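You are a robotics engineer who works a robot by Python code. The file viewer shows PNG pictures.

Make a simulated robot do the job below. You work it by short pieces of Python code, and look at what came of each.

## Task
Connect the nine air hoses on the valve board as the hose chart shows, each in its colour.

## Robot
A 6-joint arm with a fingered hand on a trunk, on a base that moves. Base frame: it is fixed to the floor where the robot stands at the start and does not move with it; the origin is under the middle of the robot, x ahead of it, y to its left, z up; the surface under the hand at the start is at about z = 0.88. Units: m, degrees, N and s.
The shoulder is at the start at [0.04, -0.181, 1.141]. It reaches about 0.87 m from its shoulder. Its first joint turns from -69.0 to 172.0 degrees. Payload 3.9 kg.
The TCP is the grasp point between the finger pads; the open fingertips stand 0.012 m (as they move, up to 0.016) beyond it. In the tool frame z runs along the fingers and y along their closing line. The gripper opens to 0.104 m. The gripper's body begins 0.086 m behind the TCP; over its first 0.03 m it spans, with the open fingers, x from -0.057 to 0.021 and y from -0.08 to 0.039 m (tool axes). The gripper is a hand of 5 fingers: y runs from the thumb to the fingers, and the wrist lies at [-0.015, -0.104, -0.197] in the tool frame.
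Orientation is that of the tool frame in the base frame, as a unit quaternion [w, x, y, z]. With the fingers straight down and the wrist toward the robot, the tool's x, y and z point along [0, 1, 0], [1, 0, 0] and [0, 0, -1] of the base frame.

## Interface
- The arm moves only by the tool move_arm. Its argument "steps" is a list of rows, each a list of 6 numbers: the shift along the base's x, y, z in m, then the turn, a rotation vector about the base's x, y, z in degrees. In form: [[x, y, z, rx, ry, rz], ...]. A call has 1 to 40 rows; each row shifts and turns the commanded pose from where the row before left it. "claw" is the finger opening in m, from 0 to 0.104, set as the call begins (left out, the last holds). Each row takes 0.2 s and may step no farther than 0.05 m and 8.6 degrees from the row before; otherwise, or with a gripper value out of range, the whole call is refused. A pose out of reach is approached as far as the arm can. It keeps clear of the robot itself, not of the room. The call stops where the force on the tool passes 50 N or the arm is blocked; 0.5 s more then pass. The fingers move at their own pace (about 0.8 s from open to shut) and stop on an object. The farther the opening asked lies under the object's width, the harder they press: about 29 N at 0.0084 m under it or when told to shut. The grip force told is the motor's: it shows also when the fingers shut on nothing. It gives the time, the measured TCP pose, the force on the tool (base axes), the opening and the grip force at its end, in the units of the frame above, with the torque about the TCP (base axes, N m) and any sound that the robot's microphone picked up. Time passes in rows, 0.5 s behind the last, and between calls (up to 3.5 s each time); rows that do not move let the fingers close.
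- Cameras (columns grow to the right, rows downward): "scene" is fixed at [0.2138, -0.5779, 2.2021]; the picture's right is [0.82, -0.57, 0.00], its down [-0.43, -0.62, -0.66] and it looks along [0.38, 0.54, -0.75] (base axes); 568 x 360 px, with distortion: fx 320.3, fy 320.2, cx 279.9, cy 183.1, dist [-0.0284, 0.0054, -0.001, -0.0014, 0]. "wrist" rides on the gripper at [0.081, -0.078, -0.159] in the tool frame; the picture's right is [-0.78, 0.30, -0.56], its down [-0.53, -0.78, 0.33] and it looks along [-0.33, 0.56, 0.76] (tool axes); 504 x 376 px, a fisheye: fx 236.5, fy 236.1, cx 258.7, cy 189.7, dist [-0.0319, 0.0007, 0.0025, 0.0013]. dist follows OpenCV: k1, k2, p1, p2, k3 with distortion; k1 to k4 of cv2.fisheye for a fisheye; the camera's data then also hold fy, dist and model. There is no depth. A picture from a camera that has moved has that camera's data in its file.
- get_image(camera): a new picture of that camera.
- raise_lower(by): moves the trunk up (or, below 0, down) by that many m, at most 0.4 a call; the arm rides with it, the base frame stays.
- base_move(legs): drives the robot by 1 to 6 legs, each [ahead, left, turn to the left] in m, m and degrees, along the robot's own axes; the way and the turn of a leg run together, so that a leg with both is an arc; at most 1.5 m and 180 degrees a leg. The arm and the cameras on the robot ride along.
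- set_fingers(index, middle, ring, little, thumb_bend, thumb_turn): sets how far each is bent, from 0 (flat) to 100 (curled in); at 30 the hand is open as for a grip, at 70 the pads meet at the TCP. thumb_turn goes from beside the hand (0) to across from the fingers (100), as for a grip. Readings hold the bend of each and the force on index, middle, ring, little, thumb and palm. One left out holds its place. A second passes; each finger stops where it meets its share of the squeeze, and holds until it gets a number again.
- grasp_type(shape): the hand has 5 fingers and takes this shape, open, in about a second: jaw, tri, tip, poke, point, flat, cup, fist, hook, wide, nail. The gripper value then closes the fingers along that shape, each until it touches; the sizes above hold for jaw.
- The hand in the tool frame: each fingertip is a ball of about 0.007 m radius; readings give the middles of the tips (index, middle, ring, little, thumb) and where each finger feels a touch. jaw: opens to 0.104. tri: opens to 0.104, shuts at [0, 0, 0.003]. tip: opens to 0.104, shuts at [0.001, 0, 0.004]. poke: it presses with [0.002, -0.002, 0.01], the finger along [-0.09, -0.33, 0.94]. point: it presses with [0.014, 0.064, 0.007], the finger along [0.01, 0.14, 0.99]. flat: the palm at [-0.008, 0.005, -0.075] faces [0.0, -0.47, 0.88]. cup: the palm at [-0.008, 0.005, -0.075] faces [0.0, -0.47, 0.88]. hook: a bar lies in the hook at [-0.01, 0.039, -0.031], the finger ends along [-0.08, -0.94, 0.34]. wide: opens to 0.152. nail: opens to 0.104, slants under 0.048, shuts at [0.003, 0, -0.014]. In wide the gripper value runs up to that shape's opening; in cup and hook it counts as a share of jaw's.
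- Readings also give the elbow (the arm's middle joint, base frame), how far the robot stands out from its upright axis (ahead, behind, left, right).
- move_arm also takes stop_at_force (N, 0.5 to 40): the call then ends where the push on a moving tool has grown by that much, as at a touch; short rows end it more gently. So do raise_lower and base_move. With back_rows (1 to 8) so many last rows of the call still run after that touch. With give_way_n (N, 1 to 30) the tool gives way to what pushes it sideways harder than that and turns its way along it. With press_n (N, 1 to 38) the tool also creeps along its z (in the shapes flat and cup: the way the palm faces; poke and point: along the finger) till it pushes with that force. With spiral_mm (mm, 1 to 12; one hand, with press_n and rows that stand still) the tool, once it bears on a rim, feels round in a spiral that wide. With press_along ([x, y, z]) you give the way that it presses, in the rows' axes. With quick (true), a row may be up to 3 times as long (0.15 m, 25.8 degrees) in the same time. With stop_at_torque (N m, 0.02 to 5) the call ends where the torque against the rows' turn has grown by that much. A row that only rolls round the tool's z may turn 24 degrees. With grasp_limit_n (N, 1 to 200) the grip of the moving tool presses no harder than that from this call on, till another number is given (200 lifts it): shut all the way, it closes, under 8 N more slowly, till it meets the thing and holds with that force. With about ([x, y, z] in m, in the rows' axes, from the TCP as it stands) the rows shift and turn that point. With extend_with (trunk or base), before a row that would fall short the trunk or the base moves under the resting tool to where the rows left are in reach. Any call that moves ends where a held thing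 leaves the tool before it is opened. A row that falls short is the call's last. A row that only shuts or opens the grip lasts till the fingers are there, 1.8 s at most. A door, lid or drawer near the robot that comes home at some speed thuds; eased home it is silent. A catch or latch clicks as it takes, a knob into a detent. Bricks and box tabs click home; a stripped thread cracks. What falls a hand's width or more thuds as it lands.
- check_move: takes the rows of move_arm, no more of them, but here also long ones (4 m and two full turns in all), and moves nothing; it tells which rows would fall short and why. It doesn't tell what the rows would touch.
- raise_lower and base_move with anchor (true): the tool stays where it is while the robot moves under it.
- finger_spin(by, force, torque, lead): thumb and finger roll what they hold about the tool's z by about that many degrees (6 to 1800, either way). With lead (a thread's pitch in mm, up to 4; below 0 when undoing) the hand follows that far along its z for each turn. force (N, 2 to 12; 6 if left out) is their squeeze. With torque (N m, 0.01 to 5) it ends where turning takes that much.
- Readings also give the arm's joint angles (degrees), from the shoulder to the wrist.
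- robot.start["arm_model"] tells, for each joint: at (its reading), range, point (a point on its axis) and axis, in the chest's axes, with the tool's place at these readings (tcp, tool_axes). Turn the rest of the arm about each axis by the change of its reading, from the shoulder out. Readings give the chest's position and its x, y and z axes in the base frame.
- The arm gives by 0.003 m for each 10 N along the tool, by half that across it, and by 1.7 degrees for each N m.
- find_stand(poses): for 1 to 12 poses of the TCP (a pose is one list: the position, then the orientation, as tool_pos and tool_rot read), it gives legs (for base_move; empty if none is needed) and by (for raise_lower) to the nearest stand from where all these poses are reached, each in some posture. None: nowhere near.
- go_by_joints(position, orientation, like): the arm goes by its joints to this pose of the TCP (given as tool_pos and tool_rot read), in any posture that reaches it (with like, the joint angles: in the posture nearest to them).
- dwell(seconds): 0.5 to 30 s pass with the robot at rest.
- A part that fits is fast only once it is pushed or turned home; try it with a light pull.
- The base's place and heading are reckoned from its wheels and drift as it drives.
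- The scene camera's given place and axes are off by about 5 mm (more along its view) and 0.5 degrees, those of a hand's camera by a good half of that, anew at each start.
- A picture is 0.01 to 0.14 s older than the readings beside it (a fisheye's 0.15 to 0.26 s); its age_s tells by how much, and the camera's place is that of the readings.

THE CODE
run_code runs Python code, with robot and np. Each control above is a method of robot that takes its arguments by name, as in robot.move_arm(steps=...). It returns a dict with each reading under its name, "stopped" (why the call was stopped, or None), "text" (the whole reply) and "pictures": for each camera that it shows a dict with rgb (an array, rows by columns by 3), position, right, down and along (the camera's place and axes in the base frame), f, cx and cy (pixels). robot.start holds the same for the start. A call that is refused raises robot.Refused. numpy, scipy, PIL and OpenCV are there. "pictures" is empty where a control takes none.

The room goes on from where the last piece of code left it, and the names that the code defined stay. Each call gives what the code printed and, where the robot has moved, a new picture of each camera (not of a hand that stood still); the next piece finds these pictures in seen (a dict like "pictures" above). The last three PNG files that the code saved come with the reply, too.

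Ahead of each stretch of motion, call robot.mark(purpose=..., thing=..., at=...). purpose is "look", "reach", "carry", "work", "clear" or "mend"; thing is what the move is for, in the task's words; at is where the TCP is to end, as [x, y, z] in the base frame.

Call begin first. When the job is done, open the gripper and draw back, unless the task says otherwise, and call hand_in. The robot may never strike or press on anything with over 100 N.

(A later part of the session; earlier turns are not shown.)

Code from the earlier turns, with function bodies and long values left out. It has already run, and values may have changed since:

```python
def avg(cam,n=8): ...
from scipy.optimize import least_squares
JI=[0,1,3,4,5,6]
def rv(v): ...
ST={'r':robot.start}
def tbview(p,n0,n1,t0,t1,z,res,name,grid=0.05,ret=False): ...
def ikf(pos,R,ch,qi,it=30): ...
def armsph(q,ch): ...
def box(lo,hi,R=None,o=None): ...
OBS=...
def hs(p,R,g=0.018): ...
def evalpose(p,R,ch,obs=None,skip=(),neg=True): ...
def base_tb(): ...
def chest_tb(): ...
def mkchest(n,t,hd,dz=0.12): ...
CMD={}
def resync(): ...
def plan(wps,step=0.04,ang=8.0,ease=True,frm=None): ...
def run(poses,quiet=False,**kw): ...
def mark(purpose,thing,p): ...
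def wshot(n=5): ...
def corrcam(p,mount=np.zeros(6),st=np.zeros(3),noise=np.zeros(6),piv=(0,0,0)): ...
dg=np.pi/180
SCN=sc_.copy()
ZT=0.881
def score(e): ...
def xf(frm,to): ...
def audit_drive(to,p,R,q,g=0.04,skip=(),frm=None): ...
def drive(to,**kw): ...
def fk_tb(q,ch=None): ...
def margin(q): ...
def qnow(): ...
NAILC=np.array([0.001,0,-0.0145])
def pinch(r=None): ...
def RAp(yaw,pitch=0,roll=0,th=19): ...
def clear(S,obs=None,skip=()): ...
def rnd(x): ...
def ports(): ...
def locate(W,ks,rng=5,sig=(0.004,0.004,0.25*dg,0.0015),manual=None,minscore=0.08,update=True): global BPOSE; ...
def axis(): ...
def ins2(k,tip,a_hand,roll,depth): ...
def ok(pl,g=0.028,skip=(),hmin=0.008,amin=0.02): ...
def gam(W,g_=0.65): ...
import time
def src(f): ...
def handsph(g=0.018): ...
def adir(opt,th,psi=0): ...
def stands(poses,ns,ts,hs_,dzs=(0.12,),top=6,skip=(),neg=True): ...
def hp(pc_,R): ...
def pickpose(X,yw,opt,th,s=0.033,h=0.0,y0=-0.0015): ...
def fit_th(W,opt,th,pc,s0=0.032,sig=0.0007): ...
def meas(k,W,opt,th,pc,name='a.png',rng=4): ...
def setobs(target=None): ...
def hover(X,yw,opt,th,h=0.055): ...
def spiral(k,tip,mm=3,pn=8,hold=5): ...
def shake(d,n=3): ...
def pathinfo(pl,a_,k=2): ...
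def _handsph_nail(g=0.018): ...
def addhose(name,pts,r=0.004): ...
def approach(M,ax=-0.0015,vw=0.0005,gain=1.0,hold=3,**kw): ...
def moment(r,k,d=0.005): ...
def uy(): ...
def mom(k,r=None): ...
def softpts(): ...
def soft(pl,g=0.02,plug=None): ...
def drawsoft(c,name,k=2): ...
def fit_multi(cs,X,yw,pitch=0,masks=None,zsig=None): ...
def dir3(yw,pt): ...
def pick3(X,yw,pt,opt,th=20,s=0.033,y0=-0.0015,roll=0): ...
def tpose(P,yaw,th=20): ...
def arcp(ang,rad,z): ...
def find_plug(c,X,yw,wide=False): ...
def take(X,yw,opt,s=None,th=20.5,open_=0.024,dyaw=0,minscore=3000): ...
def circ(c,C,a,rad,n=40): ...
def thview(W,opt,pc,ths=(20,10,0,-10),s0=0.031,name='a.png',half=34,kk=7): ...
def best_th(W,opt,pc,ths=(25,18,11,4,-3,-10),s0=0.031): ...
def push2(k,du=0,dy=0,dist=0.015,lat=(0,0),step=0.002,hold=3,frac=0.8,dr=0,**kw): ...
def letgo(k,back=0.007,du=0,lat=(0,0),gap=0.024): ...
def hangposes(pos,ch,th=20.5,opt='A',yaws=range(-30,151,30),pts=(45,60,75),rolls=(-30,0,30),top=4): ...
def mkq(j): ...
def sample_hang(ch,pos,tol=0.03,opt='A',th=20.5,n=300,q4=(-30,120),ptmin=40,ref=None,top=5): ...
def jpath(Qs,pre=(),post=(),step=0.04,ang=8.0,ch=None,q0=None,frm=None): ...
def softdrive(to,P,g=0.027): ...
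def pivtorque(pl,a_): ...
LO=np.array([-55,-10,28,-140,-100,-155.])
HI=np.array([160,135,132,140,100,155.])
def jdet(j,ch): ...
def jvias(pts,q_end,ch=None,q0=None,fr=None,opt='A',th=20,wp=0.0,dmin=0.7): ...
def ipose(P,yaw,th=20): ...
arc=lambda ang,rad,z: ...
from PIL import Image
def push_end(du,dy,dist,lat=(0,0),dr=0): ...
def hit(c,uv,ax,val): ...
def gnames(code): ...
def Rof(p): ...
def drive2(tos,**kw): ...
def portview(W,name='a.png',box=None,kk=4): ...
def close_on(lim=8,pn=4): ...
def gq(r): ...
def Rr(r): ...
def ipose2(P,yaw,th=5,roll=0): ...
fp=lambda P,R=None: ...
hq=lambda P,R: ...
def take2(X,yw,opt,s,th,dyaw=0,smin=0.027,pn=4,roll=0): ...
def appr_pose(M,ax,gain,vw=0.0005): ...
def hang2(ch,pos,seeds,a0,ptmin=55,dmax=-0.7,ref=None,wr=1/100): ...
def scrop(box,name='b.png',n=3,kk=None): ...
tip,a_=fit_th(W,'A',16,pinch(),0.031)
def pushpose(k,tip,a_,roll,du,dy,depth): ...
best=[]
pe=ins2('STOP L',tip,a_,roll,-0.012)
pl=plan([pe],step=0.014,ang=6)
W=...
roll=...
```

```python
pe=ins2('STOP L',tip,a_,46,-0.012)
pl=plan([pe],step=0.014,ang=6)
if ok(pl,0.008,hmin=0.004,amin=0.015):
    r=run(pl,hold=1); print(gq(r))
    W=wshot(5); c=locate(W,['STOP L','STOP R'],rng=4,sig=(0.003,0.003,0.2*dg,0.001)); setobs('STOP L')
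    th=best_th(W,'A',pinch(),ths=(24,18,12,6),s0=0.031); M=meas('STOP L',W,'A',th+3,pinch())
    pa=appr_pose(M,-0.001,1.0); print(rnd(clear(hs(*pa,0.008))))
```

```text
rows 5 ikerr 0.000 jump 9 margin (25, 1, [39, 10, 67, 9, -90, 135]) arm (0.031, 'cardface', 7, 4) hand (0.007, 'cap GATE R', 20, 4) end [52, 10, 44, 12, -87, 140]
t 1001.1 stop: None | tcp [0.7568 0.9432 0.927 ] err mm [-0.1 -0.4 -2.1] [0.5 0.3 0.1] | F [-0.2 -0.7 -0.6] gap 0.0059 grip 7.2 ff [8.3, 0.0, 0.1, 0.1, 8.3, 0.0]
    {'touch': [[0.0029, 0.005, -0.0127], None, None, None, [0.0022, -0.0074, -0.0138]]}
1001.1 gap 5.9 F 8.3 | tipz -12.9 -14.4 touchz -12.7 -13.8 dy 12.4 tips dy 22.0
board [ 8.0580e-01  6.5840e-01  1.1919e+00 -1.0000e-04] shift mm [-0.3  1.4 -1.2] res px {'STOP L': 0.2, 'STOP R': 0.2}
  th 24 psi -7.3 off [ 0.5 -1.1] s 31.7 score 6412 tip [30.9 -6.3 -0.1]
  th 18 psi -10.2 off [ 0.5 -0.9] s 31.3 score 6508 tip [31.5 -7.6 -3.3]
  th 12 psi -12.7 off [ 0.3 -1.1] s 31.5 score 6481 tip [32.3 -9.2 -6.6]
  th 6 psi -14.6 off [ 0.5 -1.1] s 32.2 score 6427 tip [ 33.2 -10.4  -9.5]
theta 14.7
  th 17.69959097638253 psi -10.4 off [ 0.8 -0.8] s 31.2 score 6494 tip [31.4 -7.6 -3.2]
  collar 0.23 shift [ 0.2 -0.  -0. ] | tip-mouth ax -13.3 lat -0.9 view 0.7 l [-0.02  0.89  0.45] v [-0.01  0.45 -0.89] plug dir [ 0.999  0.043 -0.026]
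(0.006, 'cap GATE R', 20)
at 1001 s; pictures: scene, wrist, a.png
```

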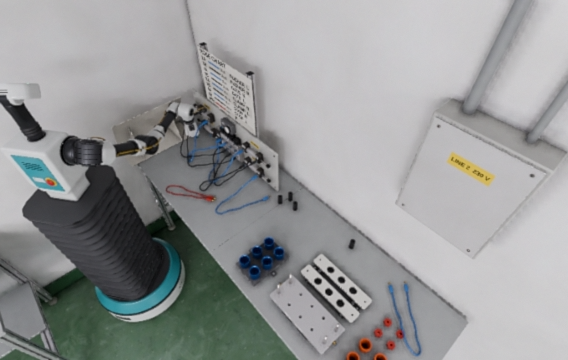

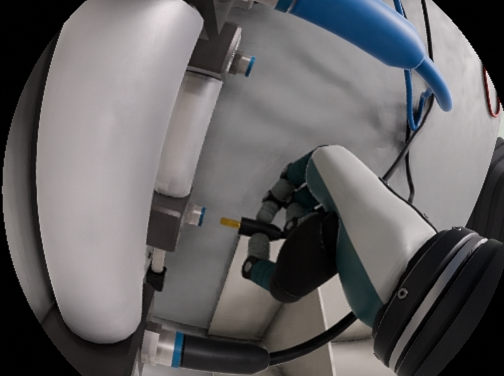

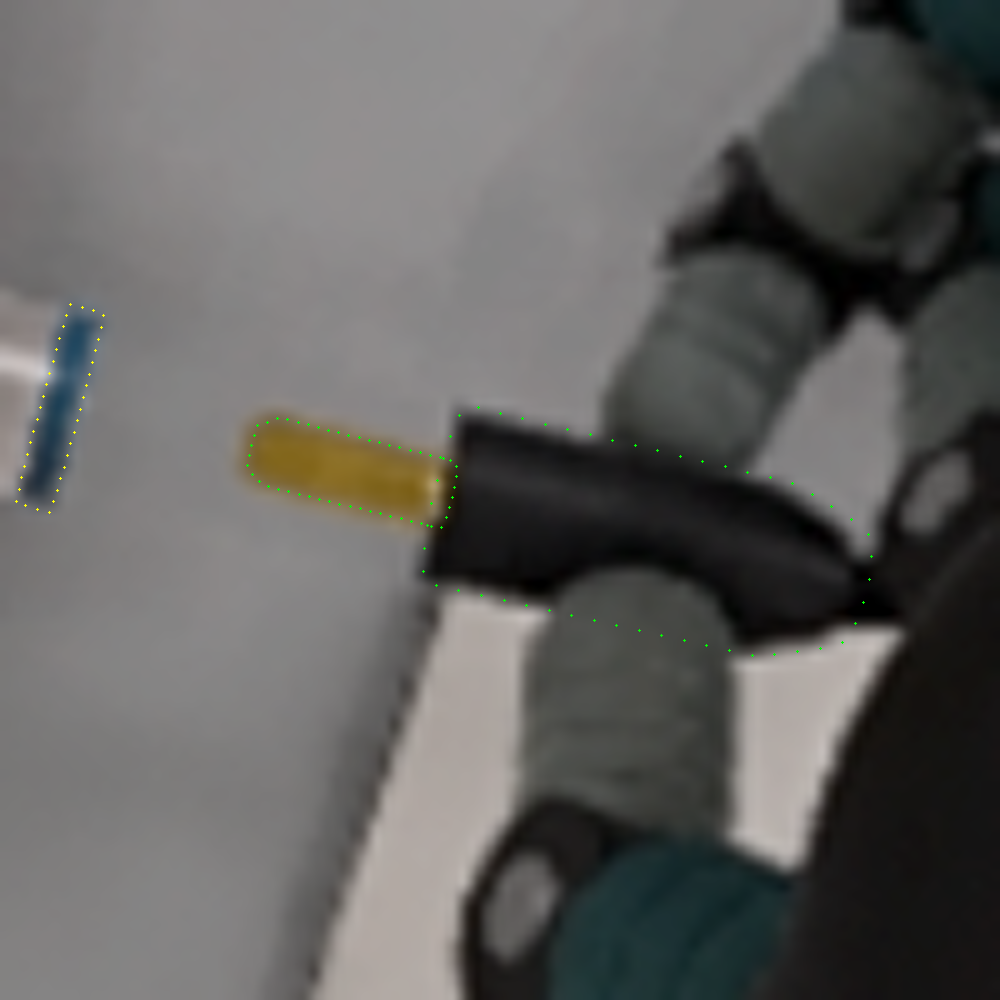

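```python
mark('work','black hose into STOP L',pa[0]+axis()*0.016)
r=approach(M,ax=-0.001,hold=1,grasp_limit_n=24,claw=0); print(gq(r))
W=wshot(4); M=meas('STOP L',W,'A',17.5,pinch(),rng=3,name='b.png')
if not r['stopped'] and abs(M['e']@M['l'])<0.0018 and abs(M['e']@M['v'])<0.003:
    r=spiral('STOP L',M['tip'],mm=3); print(gq(r)); mom('STOP L')
    W=wshot(4)
    Image.fromarray(np.clip(gam(W,0.7)['rgb'],0,255).astype(np.uint8)).crop((190,170,300,280)).resize((990,990),Image.LANCZOS).save('a.png')
    for du,dy in ((0,6),(4,7),(8,5),(4,3)):
        H=hs(*push_end(du,dy,0.010),0.008); print(du,dy,rnd(clear(H[[20]])),rnd(clear(H[[18,19]])),rnd(clear(H[:18])))
```

```text
t 1002.0 stop: None | tcp [0.7681 0.9454 0.9286] err mm [-1.5  0.3  0.3] [ 0.  -0.1  0.2] | F [-0.  -1.  -1.3] gap 0.0059 grip 10.5 ff [9.8, 0.1, 0.0, 0.0, 9.6, 0.1]
    {'touch': [[0.0034, 0.0054, -0.0128], None, None, None, [0.0031, -0.0081, -0.0146]]}
1002.0 gap 5.9 F 9.8 | tipz -13.1 -14.4 touchz -12.8 -14.6 dy 13.5 tips dy 22.5
  th 17.5 psi -10.9 off [ 0.6 -1. ] s 30.9 score 6626 tip [31.8 -8.2 -4. ]
  collar 0.16 shift [-0.7 -0.6 -0.2] | tip-mouth ax -0.3 lat 0.8 view -0.5 l [-0.02  0.9   0.44] v [-0.01  0.44 -0.9 ] plug dir [1.    0.024 0.009]
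t 1012.3 stop: stopped in row 5: it sank and bears again, or is held from two sides; the commanded pose is now the measured o | tcp [0.7836 0.9449 0.9305] err mm [14.5 -0.3  2.1] [-0.2 -3.7 -3.4] | F [-3.3  0.8 -0.6] gap 0.0051 grip 23.9 ff [23.0, 0.0, 0.1, 0.1, 22.8, 0.1]
    {'mean force': [-4.45, -1.15, 0.04], 'touch': [[0.0032, 0.0046, -0.0128], None, None, None, [0.0024, -0.0073, -0.0132]], 'the tool went since the first touch': [0.0143, 0.0012, 0.002]}
depth [-1.  -0.   0.6] -> [12.2 -2.3  4.7] [0.004, 0.009, -0.0131] [0.0009, -0.0115, -0.0158]
1012.3 gap 5.1 F 23.0 | tipz -13.1 -15.8 touchz -12.8 -13.2 dy 11.9 tips dy 20.5
  M u 0.028 y 0.065 | F ax -4.5 u -0.5 y 0.4 idx [0.004, 0.009, -0.0131] thb [0.0009, -0.0115, -0.0158]
0 6 (0.013, 'cap GATE R', 0) (-0.001, 'hose GATE L', 0) (0.008, 'hose GATE L', 7)
4 7 (0.012, 'cap GATE R', 0) (-0.005, 'hose GATE L', 0) (0.006, 'hose GATE L', 7)
8 5 (0.007, 'cap GATE R', 0) (-0.005, 'hose GATE L', 0) (0.004, 'hose GATE L', 7)
4 3 (0.008, 'cap GATE R', 0) (-0.002, 'hose GATE L', 0) (0.006, 'hose GATE L', 7)
at 1012 s; pictures: scene, wrist, b.png, a.png
```

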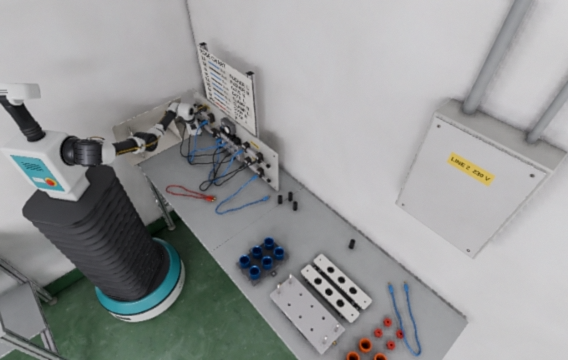

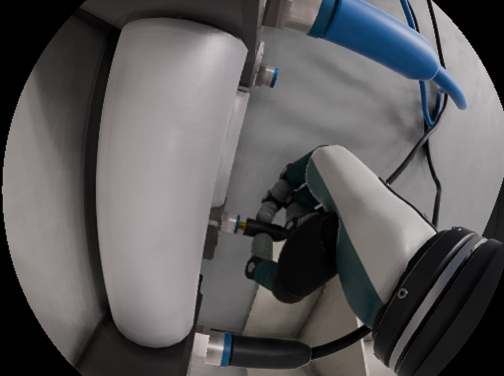

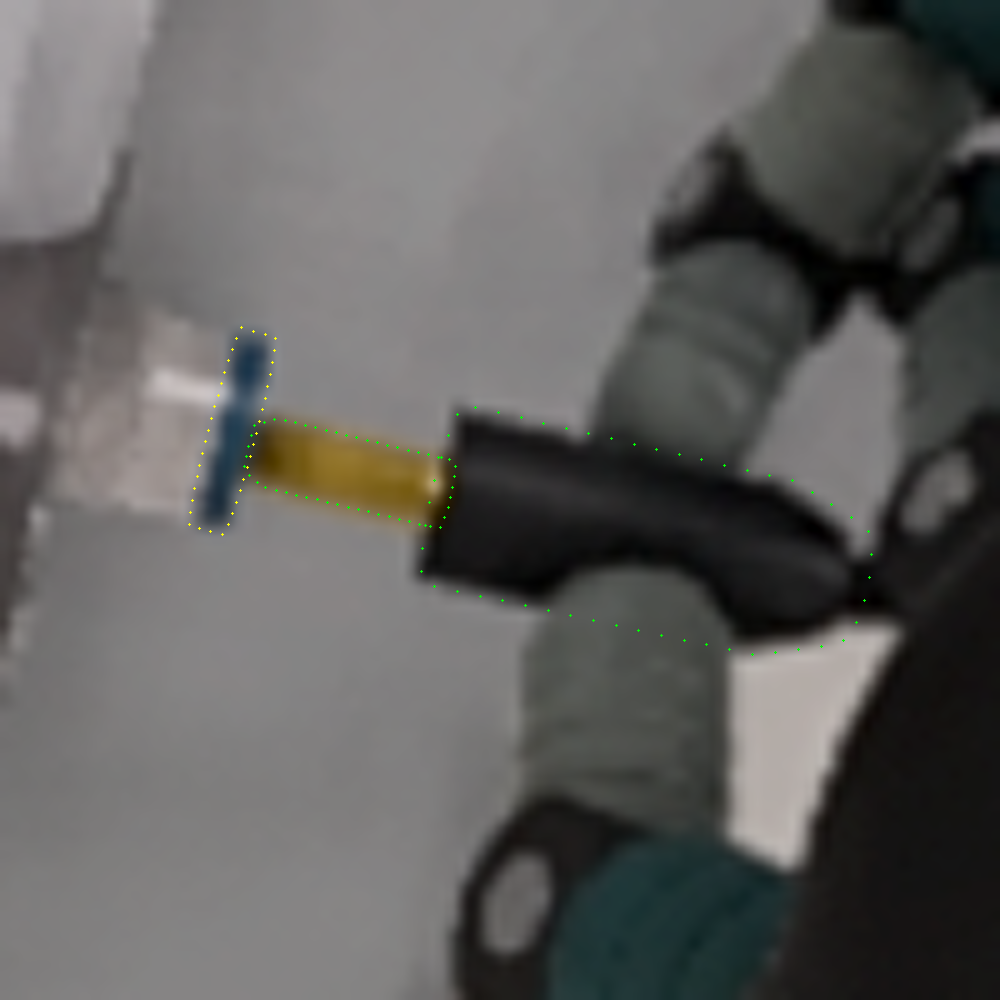

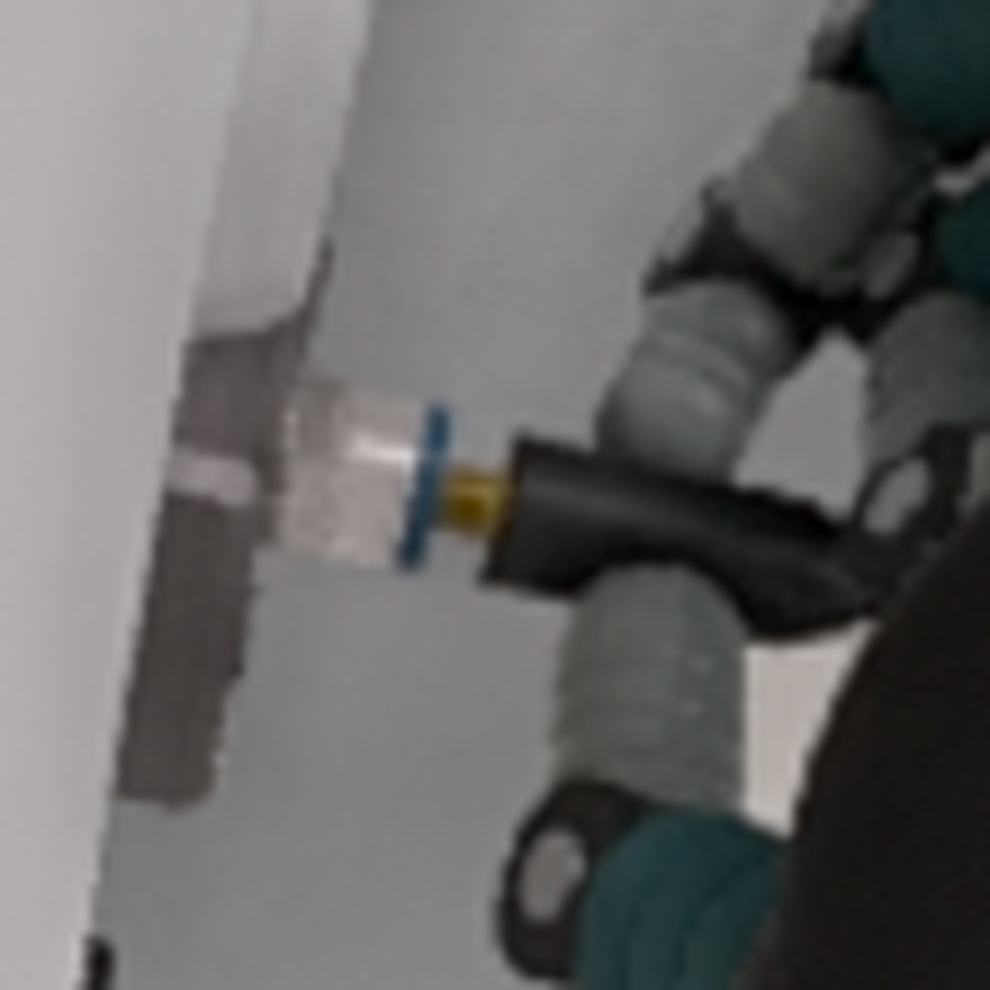

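```python
r=push2('STOP L',6,2,0.015,lat=(-0.001,-0.0025),claw=0,grasp_limit_n=28); print(gq(r)); print(r.get('heard'))
W=wshot(4)
Image.fromarray(np.clip(gam(W,0.7)['rgb'],0,255).astype(np.uint8)).crop((190,170,300,280)).resize((990,990),Image.LANCZOS).save('a.png')
```

```text
t 1014.6 stop: None | tcp [0.7926 0.9449 0.9302] err mm [-6.3 -0.9 -2.7] [0. 0. 0.] | F [-21.7  -3.2   0.1] gap 0.005 grip 28.1 ff [30.1, 0.0, 0.0, 0.0, 28.0, 0.1]
    {'mean force': [-20.22, -4.63, 0.0], 'touch': [[0.0025, 0.0049, -0.0119], None, None, None, [0.0019, -0.0069, -0.0118]], 'heard': 'snap'}
  M u 0.109 y 0.019 | F ax -20.6 u -1.5 y 1.3 idx [0.004, 0.009, -0.0131] thb [-0.0033, -0.0105, -0.0152]
1014.6 gap 5.0 F 30.1 | tipz -13.1 -15.2 touchz -11.9 -11.8 dy 11.8 tips dy 19.5
snap
at 1015 s; pictures: scene, wrist, a.png
```

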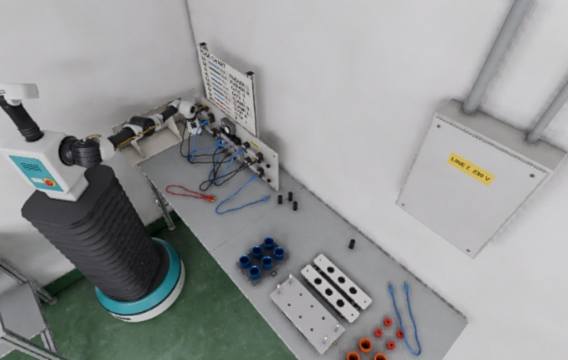

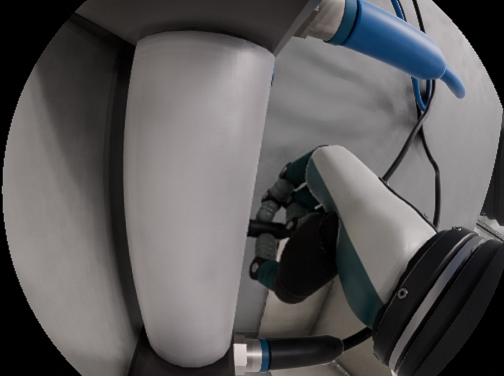

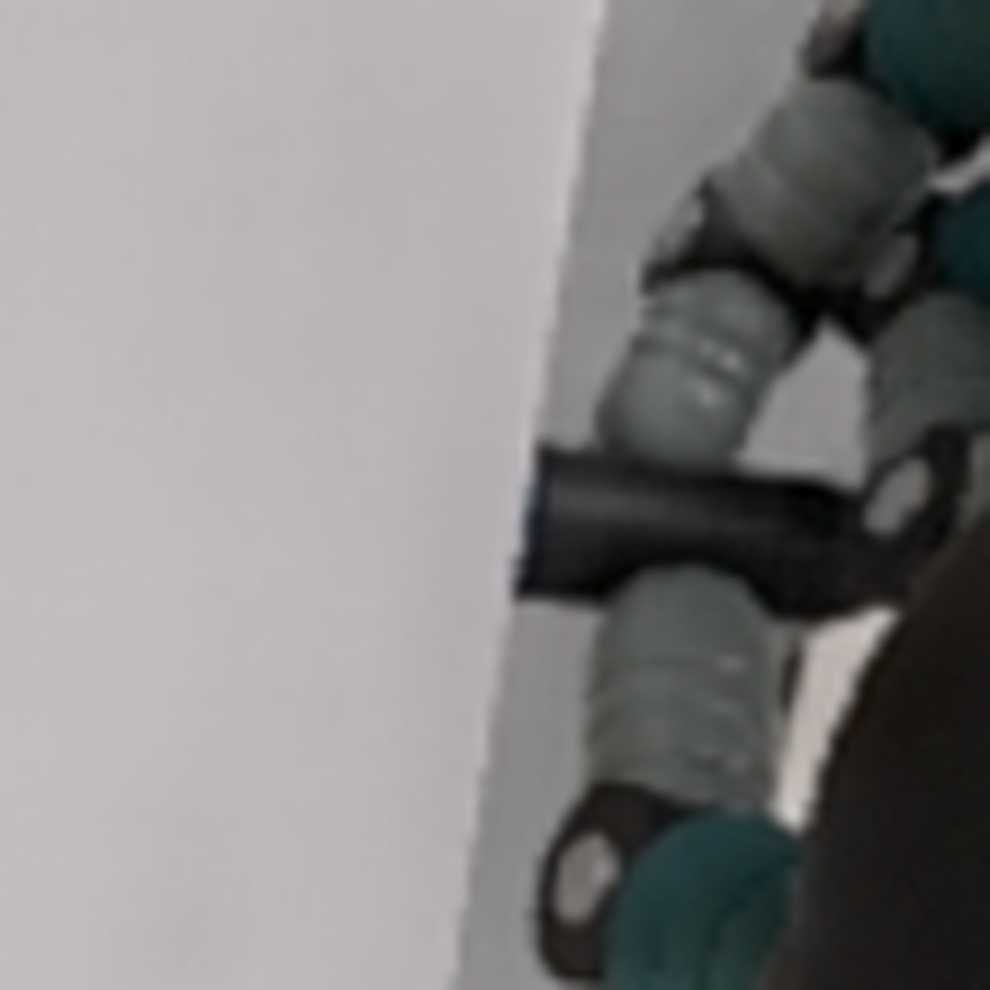

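```python
r=letgo('STOP L',0.008,5,lat=(0.0005,0.003),gap=0.023); resync()
S=avg('scene',4); Sc=corrcam(S,SCN)
tbview(gam(Sc,0.8),0.45,0.95,0.05,0.65,ZT+0.006,0.0006,'b.png')
Xb=np.array([0.77,0.255,ZT+0.007]); ywb=-13
setobs('3A')
a_=adir('A',18,-8); tip=NAILC+a_*0.033
for roll in (20,30,40,50,60): print(roll,[rnd(clear(hs(*ins2('3A',tip,a_,roll,d),0.008))) for d in (-0.012,0.018)])
poses=[pickpose(Xb,ywb,'A',24),ins2('3A',tip,a_,40,-0.03),ins2('3A',tip,a_,40,0.018)]
res=stands(poses,(0.0,0.045,0.085),(0.5,0.56,0.62,0.68,0.766),(0,10,20,30,40),dzs=(0.17,),top=8)
print([score(evalpose(p,R,chest_tb())) for p,R in poses])
```

```text
t 1017.9 stop: None | tcp [0.7915 0.9459 0.9291] err mm [ 0.4  1.5 -1.4] [0. 0. 0.] | F [ 0.4 -0.9  2. ] gap 0.0237 grip 0.1 ff [0.0, 0.8, 0.0, 0.0, 0.1, 0.0]
    {'mean force': [-0.71, -0.18, 0.99], 'touch': [None, [-0.01, 0.0038, -0.0227], None, None, None]}
20 [(0.01, 'plug 2A', 5), (0.008, 'plug 2A', 5)]
30 [(0.015, 'plug 2A', 5), (0.009, 'chart', 20)]
40 [(0.021, 'plug 2A', 5), (0.007, 'board', 20)]
50 [(0.023, 'hose 4B', 2), (0.003, 'board', 20)]
60 [(0.015, 'hose 4B', 2), (0.002, 'board', 20)]
(9, [9, 14, 22], (0.085, 0.62, 20, 0.17))
(8, [8, 13, 18], (0.045, 0.68, 40, 0.17))
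(8, [8, 15, 8], (0.085, 0.56, 20, 0.17))
(8, [8, 8, 16], (0.085, 0.62, 30, 0.17))
(8, [10, 8, 14], (0.085, 0.68, 30, 0.17))
(7, [7, 11, 20], (0.085, 0.56, 30, 0.17))
(7, [7, 18, 21], (0.085, 0.766, 40, 0.17))
(6, [6, 11, 19], (0.045, 0.62, 40, 0.17))
[-99, 24, 20]
at 1018 s; pictures: scene, wrist, b.png
```

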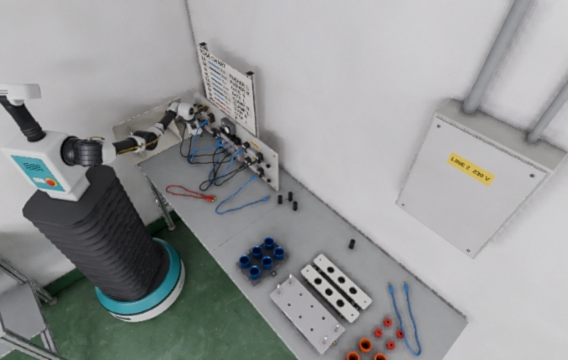

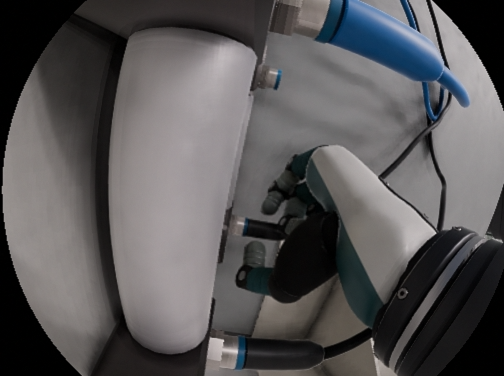

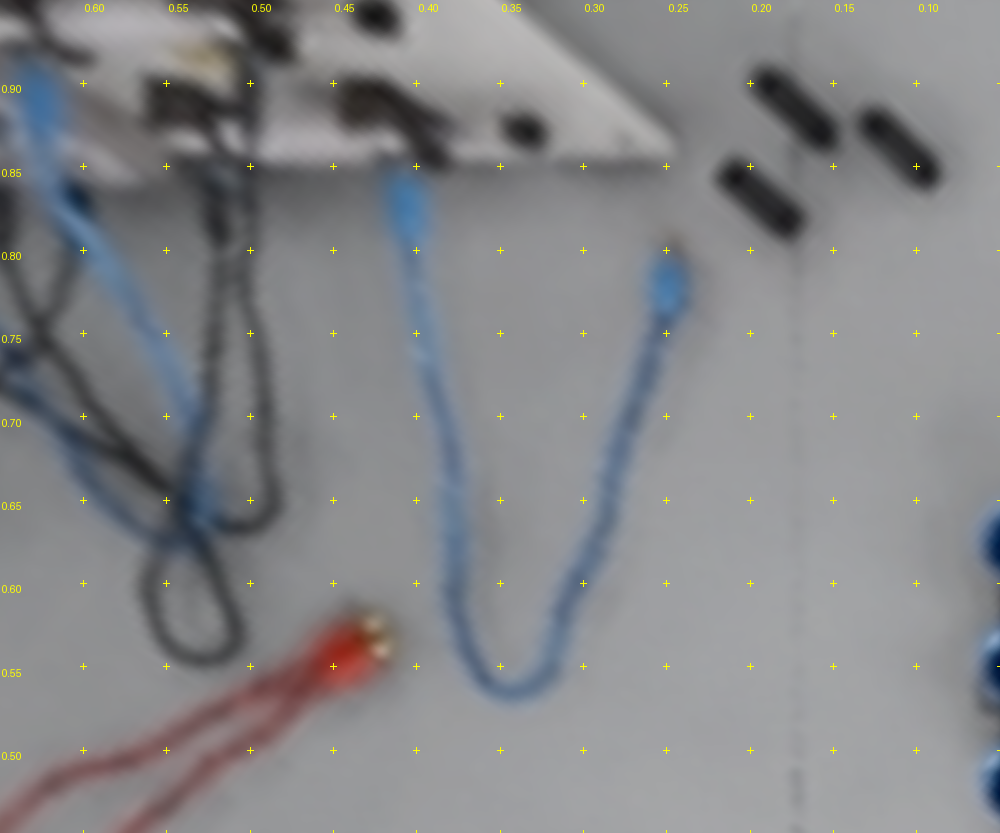

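```python
Xb=np.array([0.776,0.25,ZT+0.007]); ywb=-8
poses=[pickpose(Xb,ywb,'A',24),ins2('3A',tip,a_,35,-0.03),ins2('3A',tip,a_,35,0.018)]
res=stands(poses,(0.0,0.045,0.085),(0.35,0.42,0.5,0.56,0.62,0.68,0.766),(-10,0,10,20,30,40),dzs=(0.17,),top=10)
for x in res[:4]:
    ch=mkchest(*x[2]); print(x[2],[evalpose(p,R,ch)[0][JI].round(0).tolist() for p,R in poses],rnd(evalpose(*poses[0],ch)[3]))
print(LO,HI)
print(rnd(clear(hs(*poses[0],0.024),skip=('table',))))
```

```text
(16, [17, 20, 16], (0.085, 0.766, 40, 0.17))
(13, [13, 14, 18], (0.085, 0.62, 20, 0.17))
(11, [14, 11, 22], (0.045, 0.56, 40, 0.17))
(11, [17, 11, 20], (0.085, 0.56, 30, 0.17))
(10, [13, 10, 17], (0.045, 0.68, 40, 0.17))
(10, [15, 15, 10], (0.085, 0.5, 30, 0.17))
(9, [15, 9, 18], (0.045, 0.62, 40, 0.17))
(9, [12, 9, 17], (0.085, 0.5, 40, 0.17))
(8, [18, 8, 16], (0.085, 0.62, 30, 0.17))
(7, [12, 7, 11], (0.085, 0.68, 40, 0.17))
(0.085, 0.766, 40, 0.17) [[3.0, 55.0, 41.0, 15.0, -58.0, 126.0], [4.0, 58.0, 97.0, 51.0, -94.0, 151.0], [20.0, 48.0, 81.0, 40.0, -98.0, 138.0]] (0.017, 'hose PUSHER R', 6)
(0.085, 0.62, 20, 0.17) [[39.0, 22.0, 33.0, -28.0, -67.0, 122.0], [46.0, -2.0, 62.0, -6.0, -101.0, 126.0], [58.0, -0.0, 39.0, -5.0, -90.0, 126.0]] (0.019, 'hose PUSHER R', 7)
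(0.045, 0.56, 40, 0.17) [[22.0, 38.0, 47.0, -9.0, -77.0, 131.0], [41.0, 17.0, 67.0, 7.0, -103.0, 137.0], [53.0, 18.0, 44.0, 5.0, -93.0, 133.0]] (0.015, 'hose PUSHER R', 6)
(0.085, 0.56, 30, 0.17) [[26.0, 27.0, 52.0, -19.0, -80.0, 127.0], [43.0, 3.0, 67.0, -4.0, -104.0, 133.0], [53.0, 5.0, 47.0, -3.0, -94.0, 132.0]] (0.017, 'hose PUSHER R', 6)
[ -55.  -10.   28. -140. -100. -155.] [160. 135. 132. 140. 100. 155.]
(0.003, 'hose PUSHER R', 19)
at 1018 s; pictures: none, as the robot has not moved
```

```python
to=(0.082,0.766,40.2)
ph,Rh=hover(Xb,ywb,'A',24,h=0.04)
f=xf(np.array(to,float),base_tb()); p0_,R0_=f(ph,Rh)
Rc=CMD['R']; pc0=CMD['p']
pre=[(pc0-Rc[:,2]*0.008-axis()*0.014+[0,0,0.002],Rc),(pc0-Rc[:,2]*0.022-axis()*0.05+[0,0.006,0.008],Rc),hp([0.665,0.88,1.0],RAp(15,0,38,24))]
for vias in ([[5,30,118,10,-100,125],[-12,52,100,20,-78,140]],[[5,30,115,10,-95,125],[-8,52,95,20,-74,138]]):
    pl=jpath(vias+[(p0_,R0_)],pre=pre,step=0.04,ang=8); print(len(pl),ok(pl,0.024,skip=('plug STOP L','hose STOP L'),hmin=-0.006,amin=0.012)); pathinfo(pl,adir('A',24),2)
audit_drive(to,p0_,R0_,ST['qend'],g=0.024)
print([rnd(clear(hs(*x,0.024),skip=('plug STOP L','hose STOP L'))) for x in pl[:6]])
```

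```text
rows 23 ikerr 0.000 jump 16 margin (8, 5, [24, 12, 103, 1, -107, 126]) arm (0.028, 'cardface', 7, 0) hand (0.002, 'table', 0, 16) end [-22, 70, 62, 35, -62, 140]
23 True
[0.768 0.93  0.948] yaw -6 pitch -8 | [0.704 0.919 0.974] yaw 0 pitch -5 | [0.667 0.886 0.997] yaw 13 pitch -0 | [0.652 0.814 1.016] yaw 20 pitch 7 | [0.642 0.742 0.992] yaw 26 pitch 7 | [0.663 0.678 0.95 ] yaw 22 pitch 5 | [0.688 0.61  0.919] yaw 16 pitch 4 | [0.707 0.537 0.899] yaw 13 pitch 2 | [0.722 0.46  0.894] yaw 9 pitch -0 | [0.733 0.382 0.901] yaw 4 pitch -1 | [0.735 0.305 0.916] yaw -2 pitch -1 | [0.728 0.252 0.928] yaw -8 pitch -0 | [0.728 0.252 0.928] yaw -8 pitch -0 | 
rows 23 ikerr 0.000 jump 16 margin (9, 4, [29, 8, 94, -1, -106, 129]) arm (0.028, 'cardface', 7, 0) hand (0.003, 'hose CLAMP R', 2, 17) end [-22, 70, 62, 35, -62, 140]
23 True
[0.768 0.93  0.948] yaw -6 pitch -8 | [0.704 0.919 0.975] yaw 0 pitch -5 | [0.667 0.887 0.998] yaw 13 pitch -1 | [0.656 0.814 1.004] yaw 20 pitch 7 | [0.66  0.741 0.982] yaw 27 pitch 9 | [0.693 0.677 0.951] yaw 22 pitch 8 | [0.721 0.609 0.928] yaw 17 pitch 7 | [0.735 0.535 0.91 ] yaw 12 pitch 5 | [0.743 0.458 0.903] yaw 8 pitch 3 | [0.746 0.38  0.907] yaw 3 pitch 1 | [0.74  0.304 0.918] yaw -3 pitch 0 | [0.728 0.252 0.928] yaw -8 pitch 0 | [0.728 0.252 0.928] yaw -8 pitch 0 | 
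drive [ 0.029 -0.025  0.   ] arm (0.03660538519289766, 'hose PUSHER R', 7, np.float64(1.0)) hand (0.02036810479041374, 'hose PUSHER R', 19, np.float64(1.0)) max n 0.082
[(0.009, 'hose GATE L', 7), (0.013, 'hose GATE L', 6), (0.038, 'hose GATE L', 5), (0.042, 'cardrib2', 4), (0.061, 'cardrib2', 5), (0.077, 'hose GATE R', 2)]
at 1018 s; pictures: scene, wrist
```

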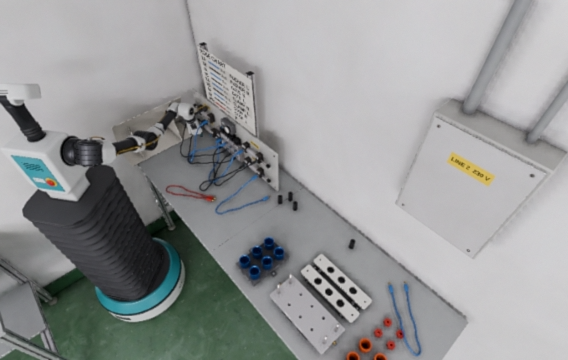

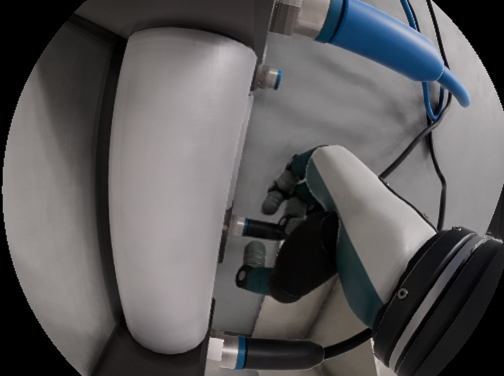

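```python
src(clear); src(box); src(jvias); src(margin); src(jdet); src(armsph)
print({k:ports()[k].round(3) for k in ('PUSHER L','PUSHER R','CLAMP L','CLAMP R','3A','4A','P','AIR')})
```

```text
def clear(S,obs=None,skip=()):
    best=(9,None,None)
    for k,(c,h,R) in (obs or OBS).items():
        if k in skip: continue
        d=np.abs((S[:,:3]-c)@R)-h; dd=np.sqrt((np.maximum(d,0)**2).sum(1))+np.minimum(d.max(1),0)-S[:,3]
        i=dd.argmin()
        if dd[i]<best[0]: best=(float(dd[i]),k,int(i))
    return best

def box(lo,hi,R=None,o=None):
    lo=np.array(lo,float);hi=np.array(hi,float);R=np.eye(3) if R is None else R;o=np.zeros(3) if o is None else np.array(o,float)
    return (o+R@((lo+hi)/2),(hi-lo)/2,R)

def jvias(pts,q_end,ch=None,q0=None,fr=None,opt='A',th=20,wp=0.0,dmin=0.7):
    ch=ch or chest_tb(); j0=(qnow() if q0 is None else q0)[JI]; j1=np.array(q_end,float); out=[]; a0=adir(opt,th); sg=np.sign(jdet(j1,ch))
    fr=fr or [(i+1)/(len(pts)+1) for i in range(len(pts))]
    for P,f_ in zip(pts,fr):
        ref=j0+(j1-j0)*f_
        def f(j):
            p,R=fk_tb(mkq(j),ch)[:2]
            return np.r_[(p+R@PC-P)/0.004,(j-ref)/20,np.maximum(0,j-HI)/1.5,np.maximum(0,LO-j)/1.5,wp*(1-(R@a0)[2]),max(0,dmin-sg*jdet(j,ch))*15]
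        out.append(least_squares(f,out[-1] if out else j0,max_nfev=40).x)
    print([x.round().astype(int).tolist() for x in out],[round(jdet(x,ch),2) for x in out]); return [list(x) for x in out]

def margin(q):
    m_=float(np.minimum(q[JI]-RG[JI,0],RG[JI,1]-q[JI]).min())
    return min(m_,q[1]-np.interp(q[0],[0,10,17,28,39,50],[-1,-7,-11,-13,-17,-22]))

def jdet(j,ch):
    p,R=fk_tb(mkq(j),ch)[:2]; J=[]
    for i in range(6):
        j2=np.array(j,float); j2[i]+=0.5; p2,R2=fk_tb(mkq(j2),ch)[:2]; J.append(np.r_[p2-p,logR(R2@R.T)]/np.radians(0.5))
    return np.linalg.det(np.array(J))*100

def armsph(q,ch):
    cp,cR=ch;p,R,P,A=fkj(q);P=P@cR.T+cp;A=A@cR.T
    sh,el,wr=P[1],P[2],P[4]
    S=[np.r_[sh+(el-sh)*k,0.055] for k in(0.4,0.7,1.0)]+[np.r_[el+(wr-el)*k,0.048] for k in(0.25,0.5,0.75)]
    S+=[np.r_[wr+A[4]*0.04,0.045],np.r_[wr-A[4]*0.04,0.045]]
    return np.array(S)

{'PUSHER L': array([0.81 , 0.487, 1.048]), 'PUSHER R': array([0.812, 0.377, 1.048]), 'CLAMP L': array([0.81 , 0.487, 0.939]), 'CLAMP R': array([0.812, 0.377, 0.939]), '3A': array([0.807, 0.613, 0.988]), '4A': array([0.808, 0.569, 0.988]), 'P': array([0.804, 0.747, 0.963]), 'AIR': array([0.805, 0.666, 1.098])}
at 1018 s; pictures: none, as the robot has not moved
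```

```python
def wedge(t0,t1,n_top=0.765,z_top=1.06,n_bot=0.615,z_bot=0.905):
    d=np.array([n_top-n_bot,0,z_top-z_bot]); L=np.linalg.norm(d); d/=L; nrm=np.array([-d[2],0,d[0]])
    R_=np.array([d,[0,1,0],nrm]).T
    return box([0,t0,-0.12],[L,t1,0],R_,[n_bot,0,z_bot])
def bigobs(extra={}):
    O_={k:v for k,v in OBS.items() if k.split(' ')[0] not in('fit','hose','tube') and not(k.startswith('plug') and k[5:7] not in('PU','GA','AI'))}; O_.update(extra); return O_
def packobs(O_): return np.array([v[0] for v in O_.values()]),np.array([v[1] for v in O_.values()]),np.array([v[2] for v in O_.values()])
def sdist(S,PK):
    d=np.abs(np.einsum('ijk,jkl->ijl',S[:,None,:3]-PK[0][None],PK[2]))-PK[1][None]
    return (np.sqrt((np.maximum(d,0)**2).sum(2))+np.minimum(d.max(2),0)).min(1)-S[:,3]
def optvias(j0,j1,O_,nv=8,g_=0.024,ch=None,hc=0.025,ac=0.03,init=None,extra=None,dmin=0.6,taper=1.5):
    ch=ch or chest_tb(); j0=np.array(j0,float); j1=np.array(j1,float); PK=packobs(O_); sg=np.sign(jdet(j1,ch)); H0=handsph(g_)
    K=np.array([j0]+list(init or [])+[j1],float); X0=np.array([np.interp(np.linspace(0,1,nv+2),np.linspace(0,1,len(K)),K[:,i]) for i in range(6)]).T[1:-1]
    cache={}
    def one(j,i):
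        key=(i,)+tuple(j)
        if key not in cache:
            q=mkq(j); p,R=fk_tb(q,ch)[:2]; w=min(1,(i+1)/taper,(nv-i)/taper)
            S=np.c_[p+H0[:,:3]@R.T,H0[:,3]]
            res_=np.r_[np.maximum(0,hc*w-sdist(S,PK))/0.003,np.maximum(0,ac*w-sdist(armsph(q,ch),PK))/0.003,np.maximum(0,j-HI)/2,np.maximum(0,LO-j)/2,max(0,dmin-sg*jdet(j,ch))*15,max(0,12-margin(q))/2]
            if extra: res_=np.r_[res_,extra(p,R,(i+1)/(nv+1))]
            cache[key]=(p,res_)
        return cache[key]
    pa,pb=fk_tb(mkq(j0),ch)[0],fk_tb(mkq(j1),ch)[0]
    def f(x):
        J=x.reshape(nv,6); o=[one(j,i) for i,j in enumerate(J)]; P=np.array([pa]+[y_[0] for y_ in o]+[pb]); JJ=np.vstack([j0,J,j1])
        return np.r_[np.concatenate([y_[1] for y_ in o]),np.diff(P,axis=0).ravel()/0.06,np.diff(P,2,axis=0).ravel()/0.025,np.diff(JJ,axis=0).ravel()/16,np.diff(JJ,2,axis=0).ravel()/8]
    s_=least_squares(f,X0.ravel(),diff_step=None,x_scale=10,max_nfev=30,jac='2-point')
    J=s_.x.reshape(nv,6); print('cost %.1f'%s_.cost,J[::2].round().astype(int).tolist()); return [list(j) for j in J]
ch=chest_tb(); q_=qnow()
for p,R in pre: q_,e=ikf(p,R,ch,q_,60)
qe=evalpose(p0_,R0_,ch)[0]
O_=bigobs({'wedge':wedge(0.37,0.84),'slab':box([0.53,0.36,0.88],[0.8,0.9,0.905])})
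t0=time.time(); vias=optvias(q_[JI],qe[JI],O_,nv=7,init=[[0,30,120,10,-95,125],[-20,55,100,20,-70,140]]); print(time.time()-t0)
pl=jpath(vias+[(p0_,R0_)],pre=pre,step=0.04,ang=8); print(len(pl),ok(pl,0.024,skip=('plug STOP L','hose STOP L'),hmin=0.005,amin=0.012)); pathinfo(pl,adir('A',24),2)
```

```text
cost 1176.8 [[19, 18, 109, 13, -102, 141], [4, 45, 120, 38, -100, 158], [-20, 73, 115, 60, -89, 159], [-37, 79, 74, 55, -63, 152]]
2.4410698413848877
rows 28 ikerr 0.000 jump 16 margin (8, 4, [29, 8, 95, -1, -107, 129]) arm (0.028, 'cardface', 7, 0) hand (-0.04, 'table', 15, 20) end [-22, 70, 62, 35, -62, 140]
NOT OK ["would fall short: row 25 (row 25: the arm can't take that pose from this posture; short by 0.031 m and 3.0 degrees; another posture of the arm reaches the last pose; with extend_with the robot looks for a place from which the rows are in reach)"]
28 False
[0.768 0.93  0.948] yaw -6 pitch -8 | [0.703 0.917 0.974] yaw 0 pitch -5 | [0.666 0.884 0.997] yaw 13 pitch -1 | [0.658 0.842 1.012] yaw 9 pitch 5 | [0.644 0.766 1.011] yaw 6 pitch 0 | [0.629 0.692 0.998] yaw 9 pitch -7 | [0.612 0.627 0.964] yaw 8 pitch -16 | [0.596 0.582 0.903] yaw 5 pitch -21 | [0.58  0.544 0.834] yaw 1 pitch -20 | [0.586 0.477 0.797] yaw -7 pitch -16 | [0.615 0.408 0.811] yaw -11 pitch -14 | [0.65  0.352 0.85 ] yaw -13 pitch -11 | [0.685 0.302 0.899] yaw -14 pitch -8 | [0.724 0.252 0.937] yaw -10 pitch -1 | [0.728 0.252 0.928] yaw -8 pitch 0 |
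at 1018 s; pictures: scene, wrist
```

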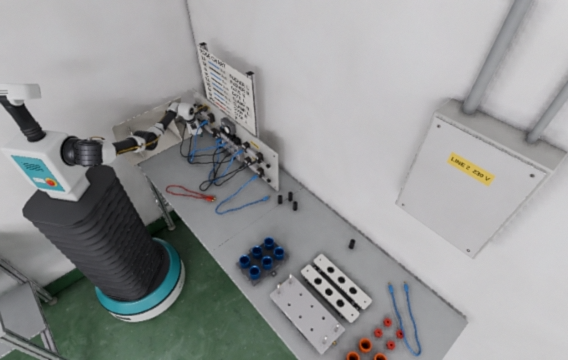

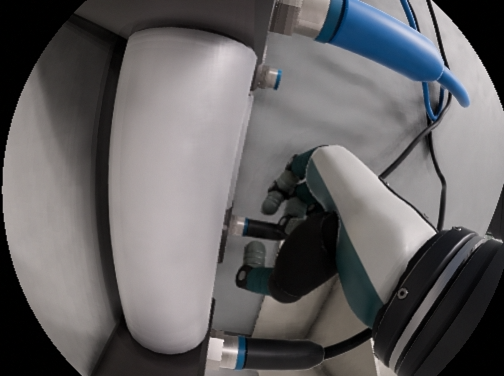

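```python
def solid(O_):
    O_=dict(O_); c_,h_,R_=O_['table']; top=c_[2]+h_[2]; O_['table']=(np.array([c_[0],c_[1],top-0.3]),np.array([h_[0],h_[1],0.3]),R_); return O_
O_=solid(bigobs({'wedge':wedge(0.37,0.84),'slab':box([0.53,0.36,0.5],[0.8,0.9,0.905])}))
ini=jvias([[0.64,0.72,1.03],[0.63,0.54,1.03],[0.66,0.36,1.01]],qe[JI],q0=q_)
vias=optvias(q_[JI],qe[JI],O_,nv=7,init=ini)
pl=jpath(vias+[(p0_,R0_)],pre=pre,step=0.04,ang=8); print(len(pl),ok(pl,0.024,skip=('plug STOP L','hose STOP L'),hmin=0.005,amin=0.012)); pathinfo(pl,adir('A',24),2)
print([round(clear(hs(*x,0.024),{'w':O_['wedge']})[0],3) for x in pl],[round(clear(hs(*x,0.024),{'w':O_['slab']})[0],3) for x in pl][::3])
```

```text
[[1, 30, 123, -4, -100, 129], [-25, 49, 118, -26, -100, 135], [-38, 67, 94, -13, -101, 133]] [np.float64(-1.23), np.float64(-0.89), np.float64(-0.7)]
cost 26.6 [[18, 19, 108, -7, -101, 119], [1, 46, 110, -14, -99, 108], [-15, 66, 95, -9, -101, 105], [-22, 72, 74, 17, -85, 123]]
rows 28 ikerr 0.000 jump 16 margin (9, 4, [29, 8, 94, -1, -106, 129]) arm (0.028, 'cardface', 7, 0) hand (0.009, 'hose GATE L', 7, 0) end [-22, 70, 62, 35, -62, 140]
28 True
[0.768 0.93  0.948] yaw -6 pitch -8 | [0.704 0.919 0.973] yaw -0 pitch -5 | [0.666 0.888 0.995] yaw 13 pitch -1 | [0.679 0.825 1.022] yaw 17 pitch 9 | [0.69  0.752 1.04 ] yaw 22 pitch 13 | [0.7   0.683 1.058] yaw 27 pitch 12 | [0.709 0.616 1.069] yaw 29 pitch 5 | [0.715 0.551 1.075] yaw 27 pitch -5 | [0.72  0.478 1.078] yaw 21 pitch -14 | [0.719 0.403 1.071] yaw 11 pitch -22 | [0.712 0.33  1.046] yaw 2 pitch -22 | [0.721 0.289 1.002] yaw 1 pitch -16 | [0.725 0.265 0.967] yaw -2 pitch -9 | [0.728 0.253 0.935] yaw -7 pitch -1 | [0.728 0.252 0.928] yaw -8 pitch 0 | 
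[0.013, 0.009, 0.007, 0.006, 0.01, 0.007, 0.011, 0.016, 0.019, 0.026, 0.03, 0.034, 0.037, 0.039, 0.04, 0.039, 0.037, 0.035, 0.031, 0.026, 0.017, 0.018, 0.016, 0.024, 0.028, 0.027, 0.032, 0.033] [0.012, 0.05, 0.095, 0.135, 0.151, 0.149, 0.138, 0.096, 0.072, 0.066]
at 1018 s; pictures: scene, wrist
```

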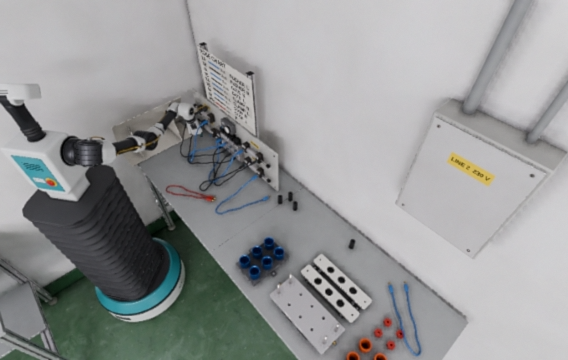

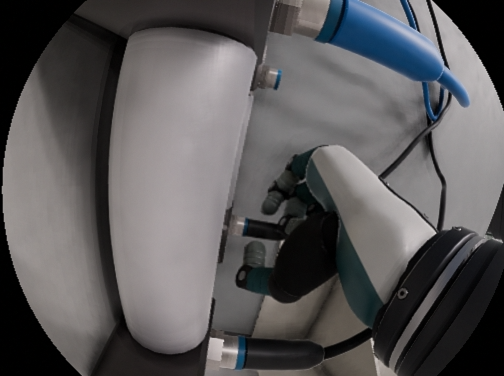

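```python
vias=optvias(q_[JI],qe[JI],O_,nv=7,init=vias,hc=0.04,taper=2.0)
pl=jpath(vias+[(p0_,R0_)],pre=pre,step=0.04,ang=8)
if ok(pl,0.024,skip=('plug STOP L','hose STOP L'),hmin=0.005,amin=0.012):
    mark('reach','blue hose plug for 3A',ph)
    r=run(pl)
    if not r['stopped']:
        r=drive(to)
        W=wshot(4); c=locate(W,['CLAMP L','CLAMP R','PUSHER R'],rng=8,update=False)
        X,yw,sc=find_plug(c,Xb,ywb,wide=True)
        tbview(gam(c,0.6),0.65,0.92,0.10,0.40,ZT+0.007,0.0003,'a.png',grid=0.05)
```

```text
cost 29.1 [[22, 19, 106, -7, -101, 119], [12, 46, 106, -14, -99, 109], [2, 67, 90, -7, -100, 109], [-13, 73, 70, 18, -84, 126]]
rows 27 ikerr 0.000 jump 16 margin (9, 4, [29, 8, 94, -1, -106, 129]) arm (0.028, 'cardface', 7, 0) hand (0.009, 'hose GATE L', 7, 0) end [-22, 70, 62, 35, -62, 140]
t 1024.9 stop: None | tcp [0.731  0.2474 0.914 ] err mm [-0.  -2.4 -0.3] [ 0.2 -0.4 -0. ] | F [ 0.3  1.  -0.6] gap 0.0232 grip 0.1 ff [0.1, 0.1, 0.1, 0.0, 0.0, 0.0]
t 1026.4 stop: None | tcp [0.7708 0.2477 0.9132] err mm None None | F [-0.1  0.   0.2] gap 0.0232 grip 0.2 ff [0.0, 0.0, 0.0, 0.0, 0.0, 0.0]
base [ 0.0835  0.7702 39.9   ]
no ports seen
plug [0.7836 0.2619 0.888 ] yaw -5.1 score 5305
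at 1026 s; pictures: scene, wrist, a.png
```

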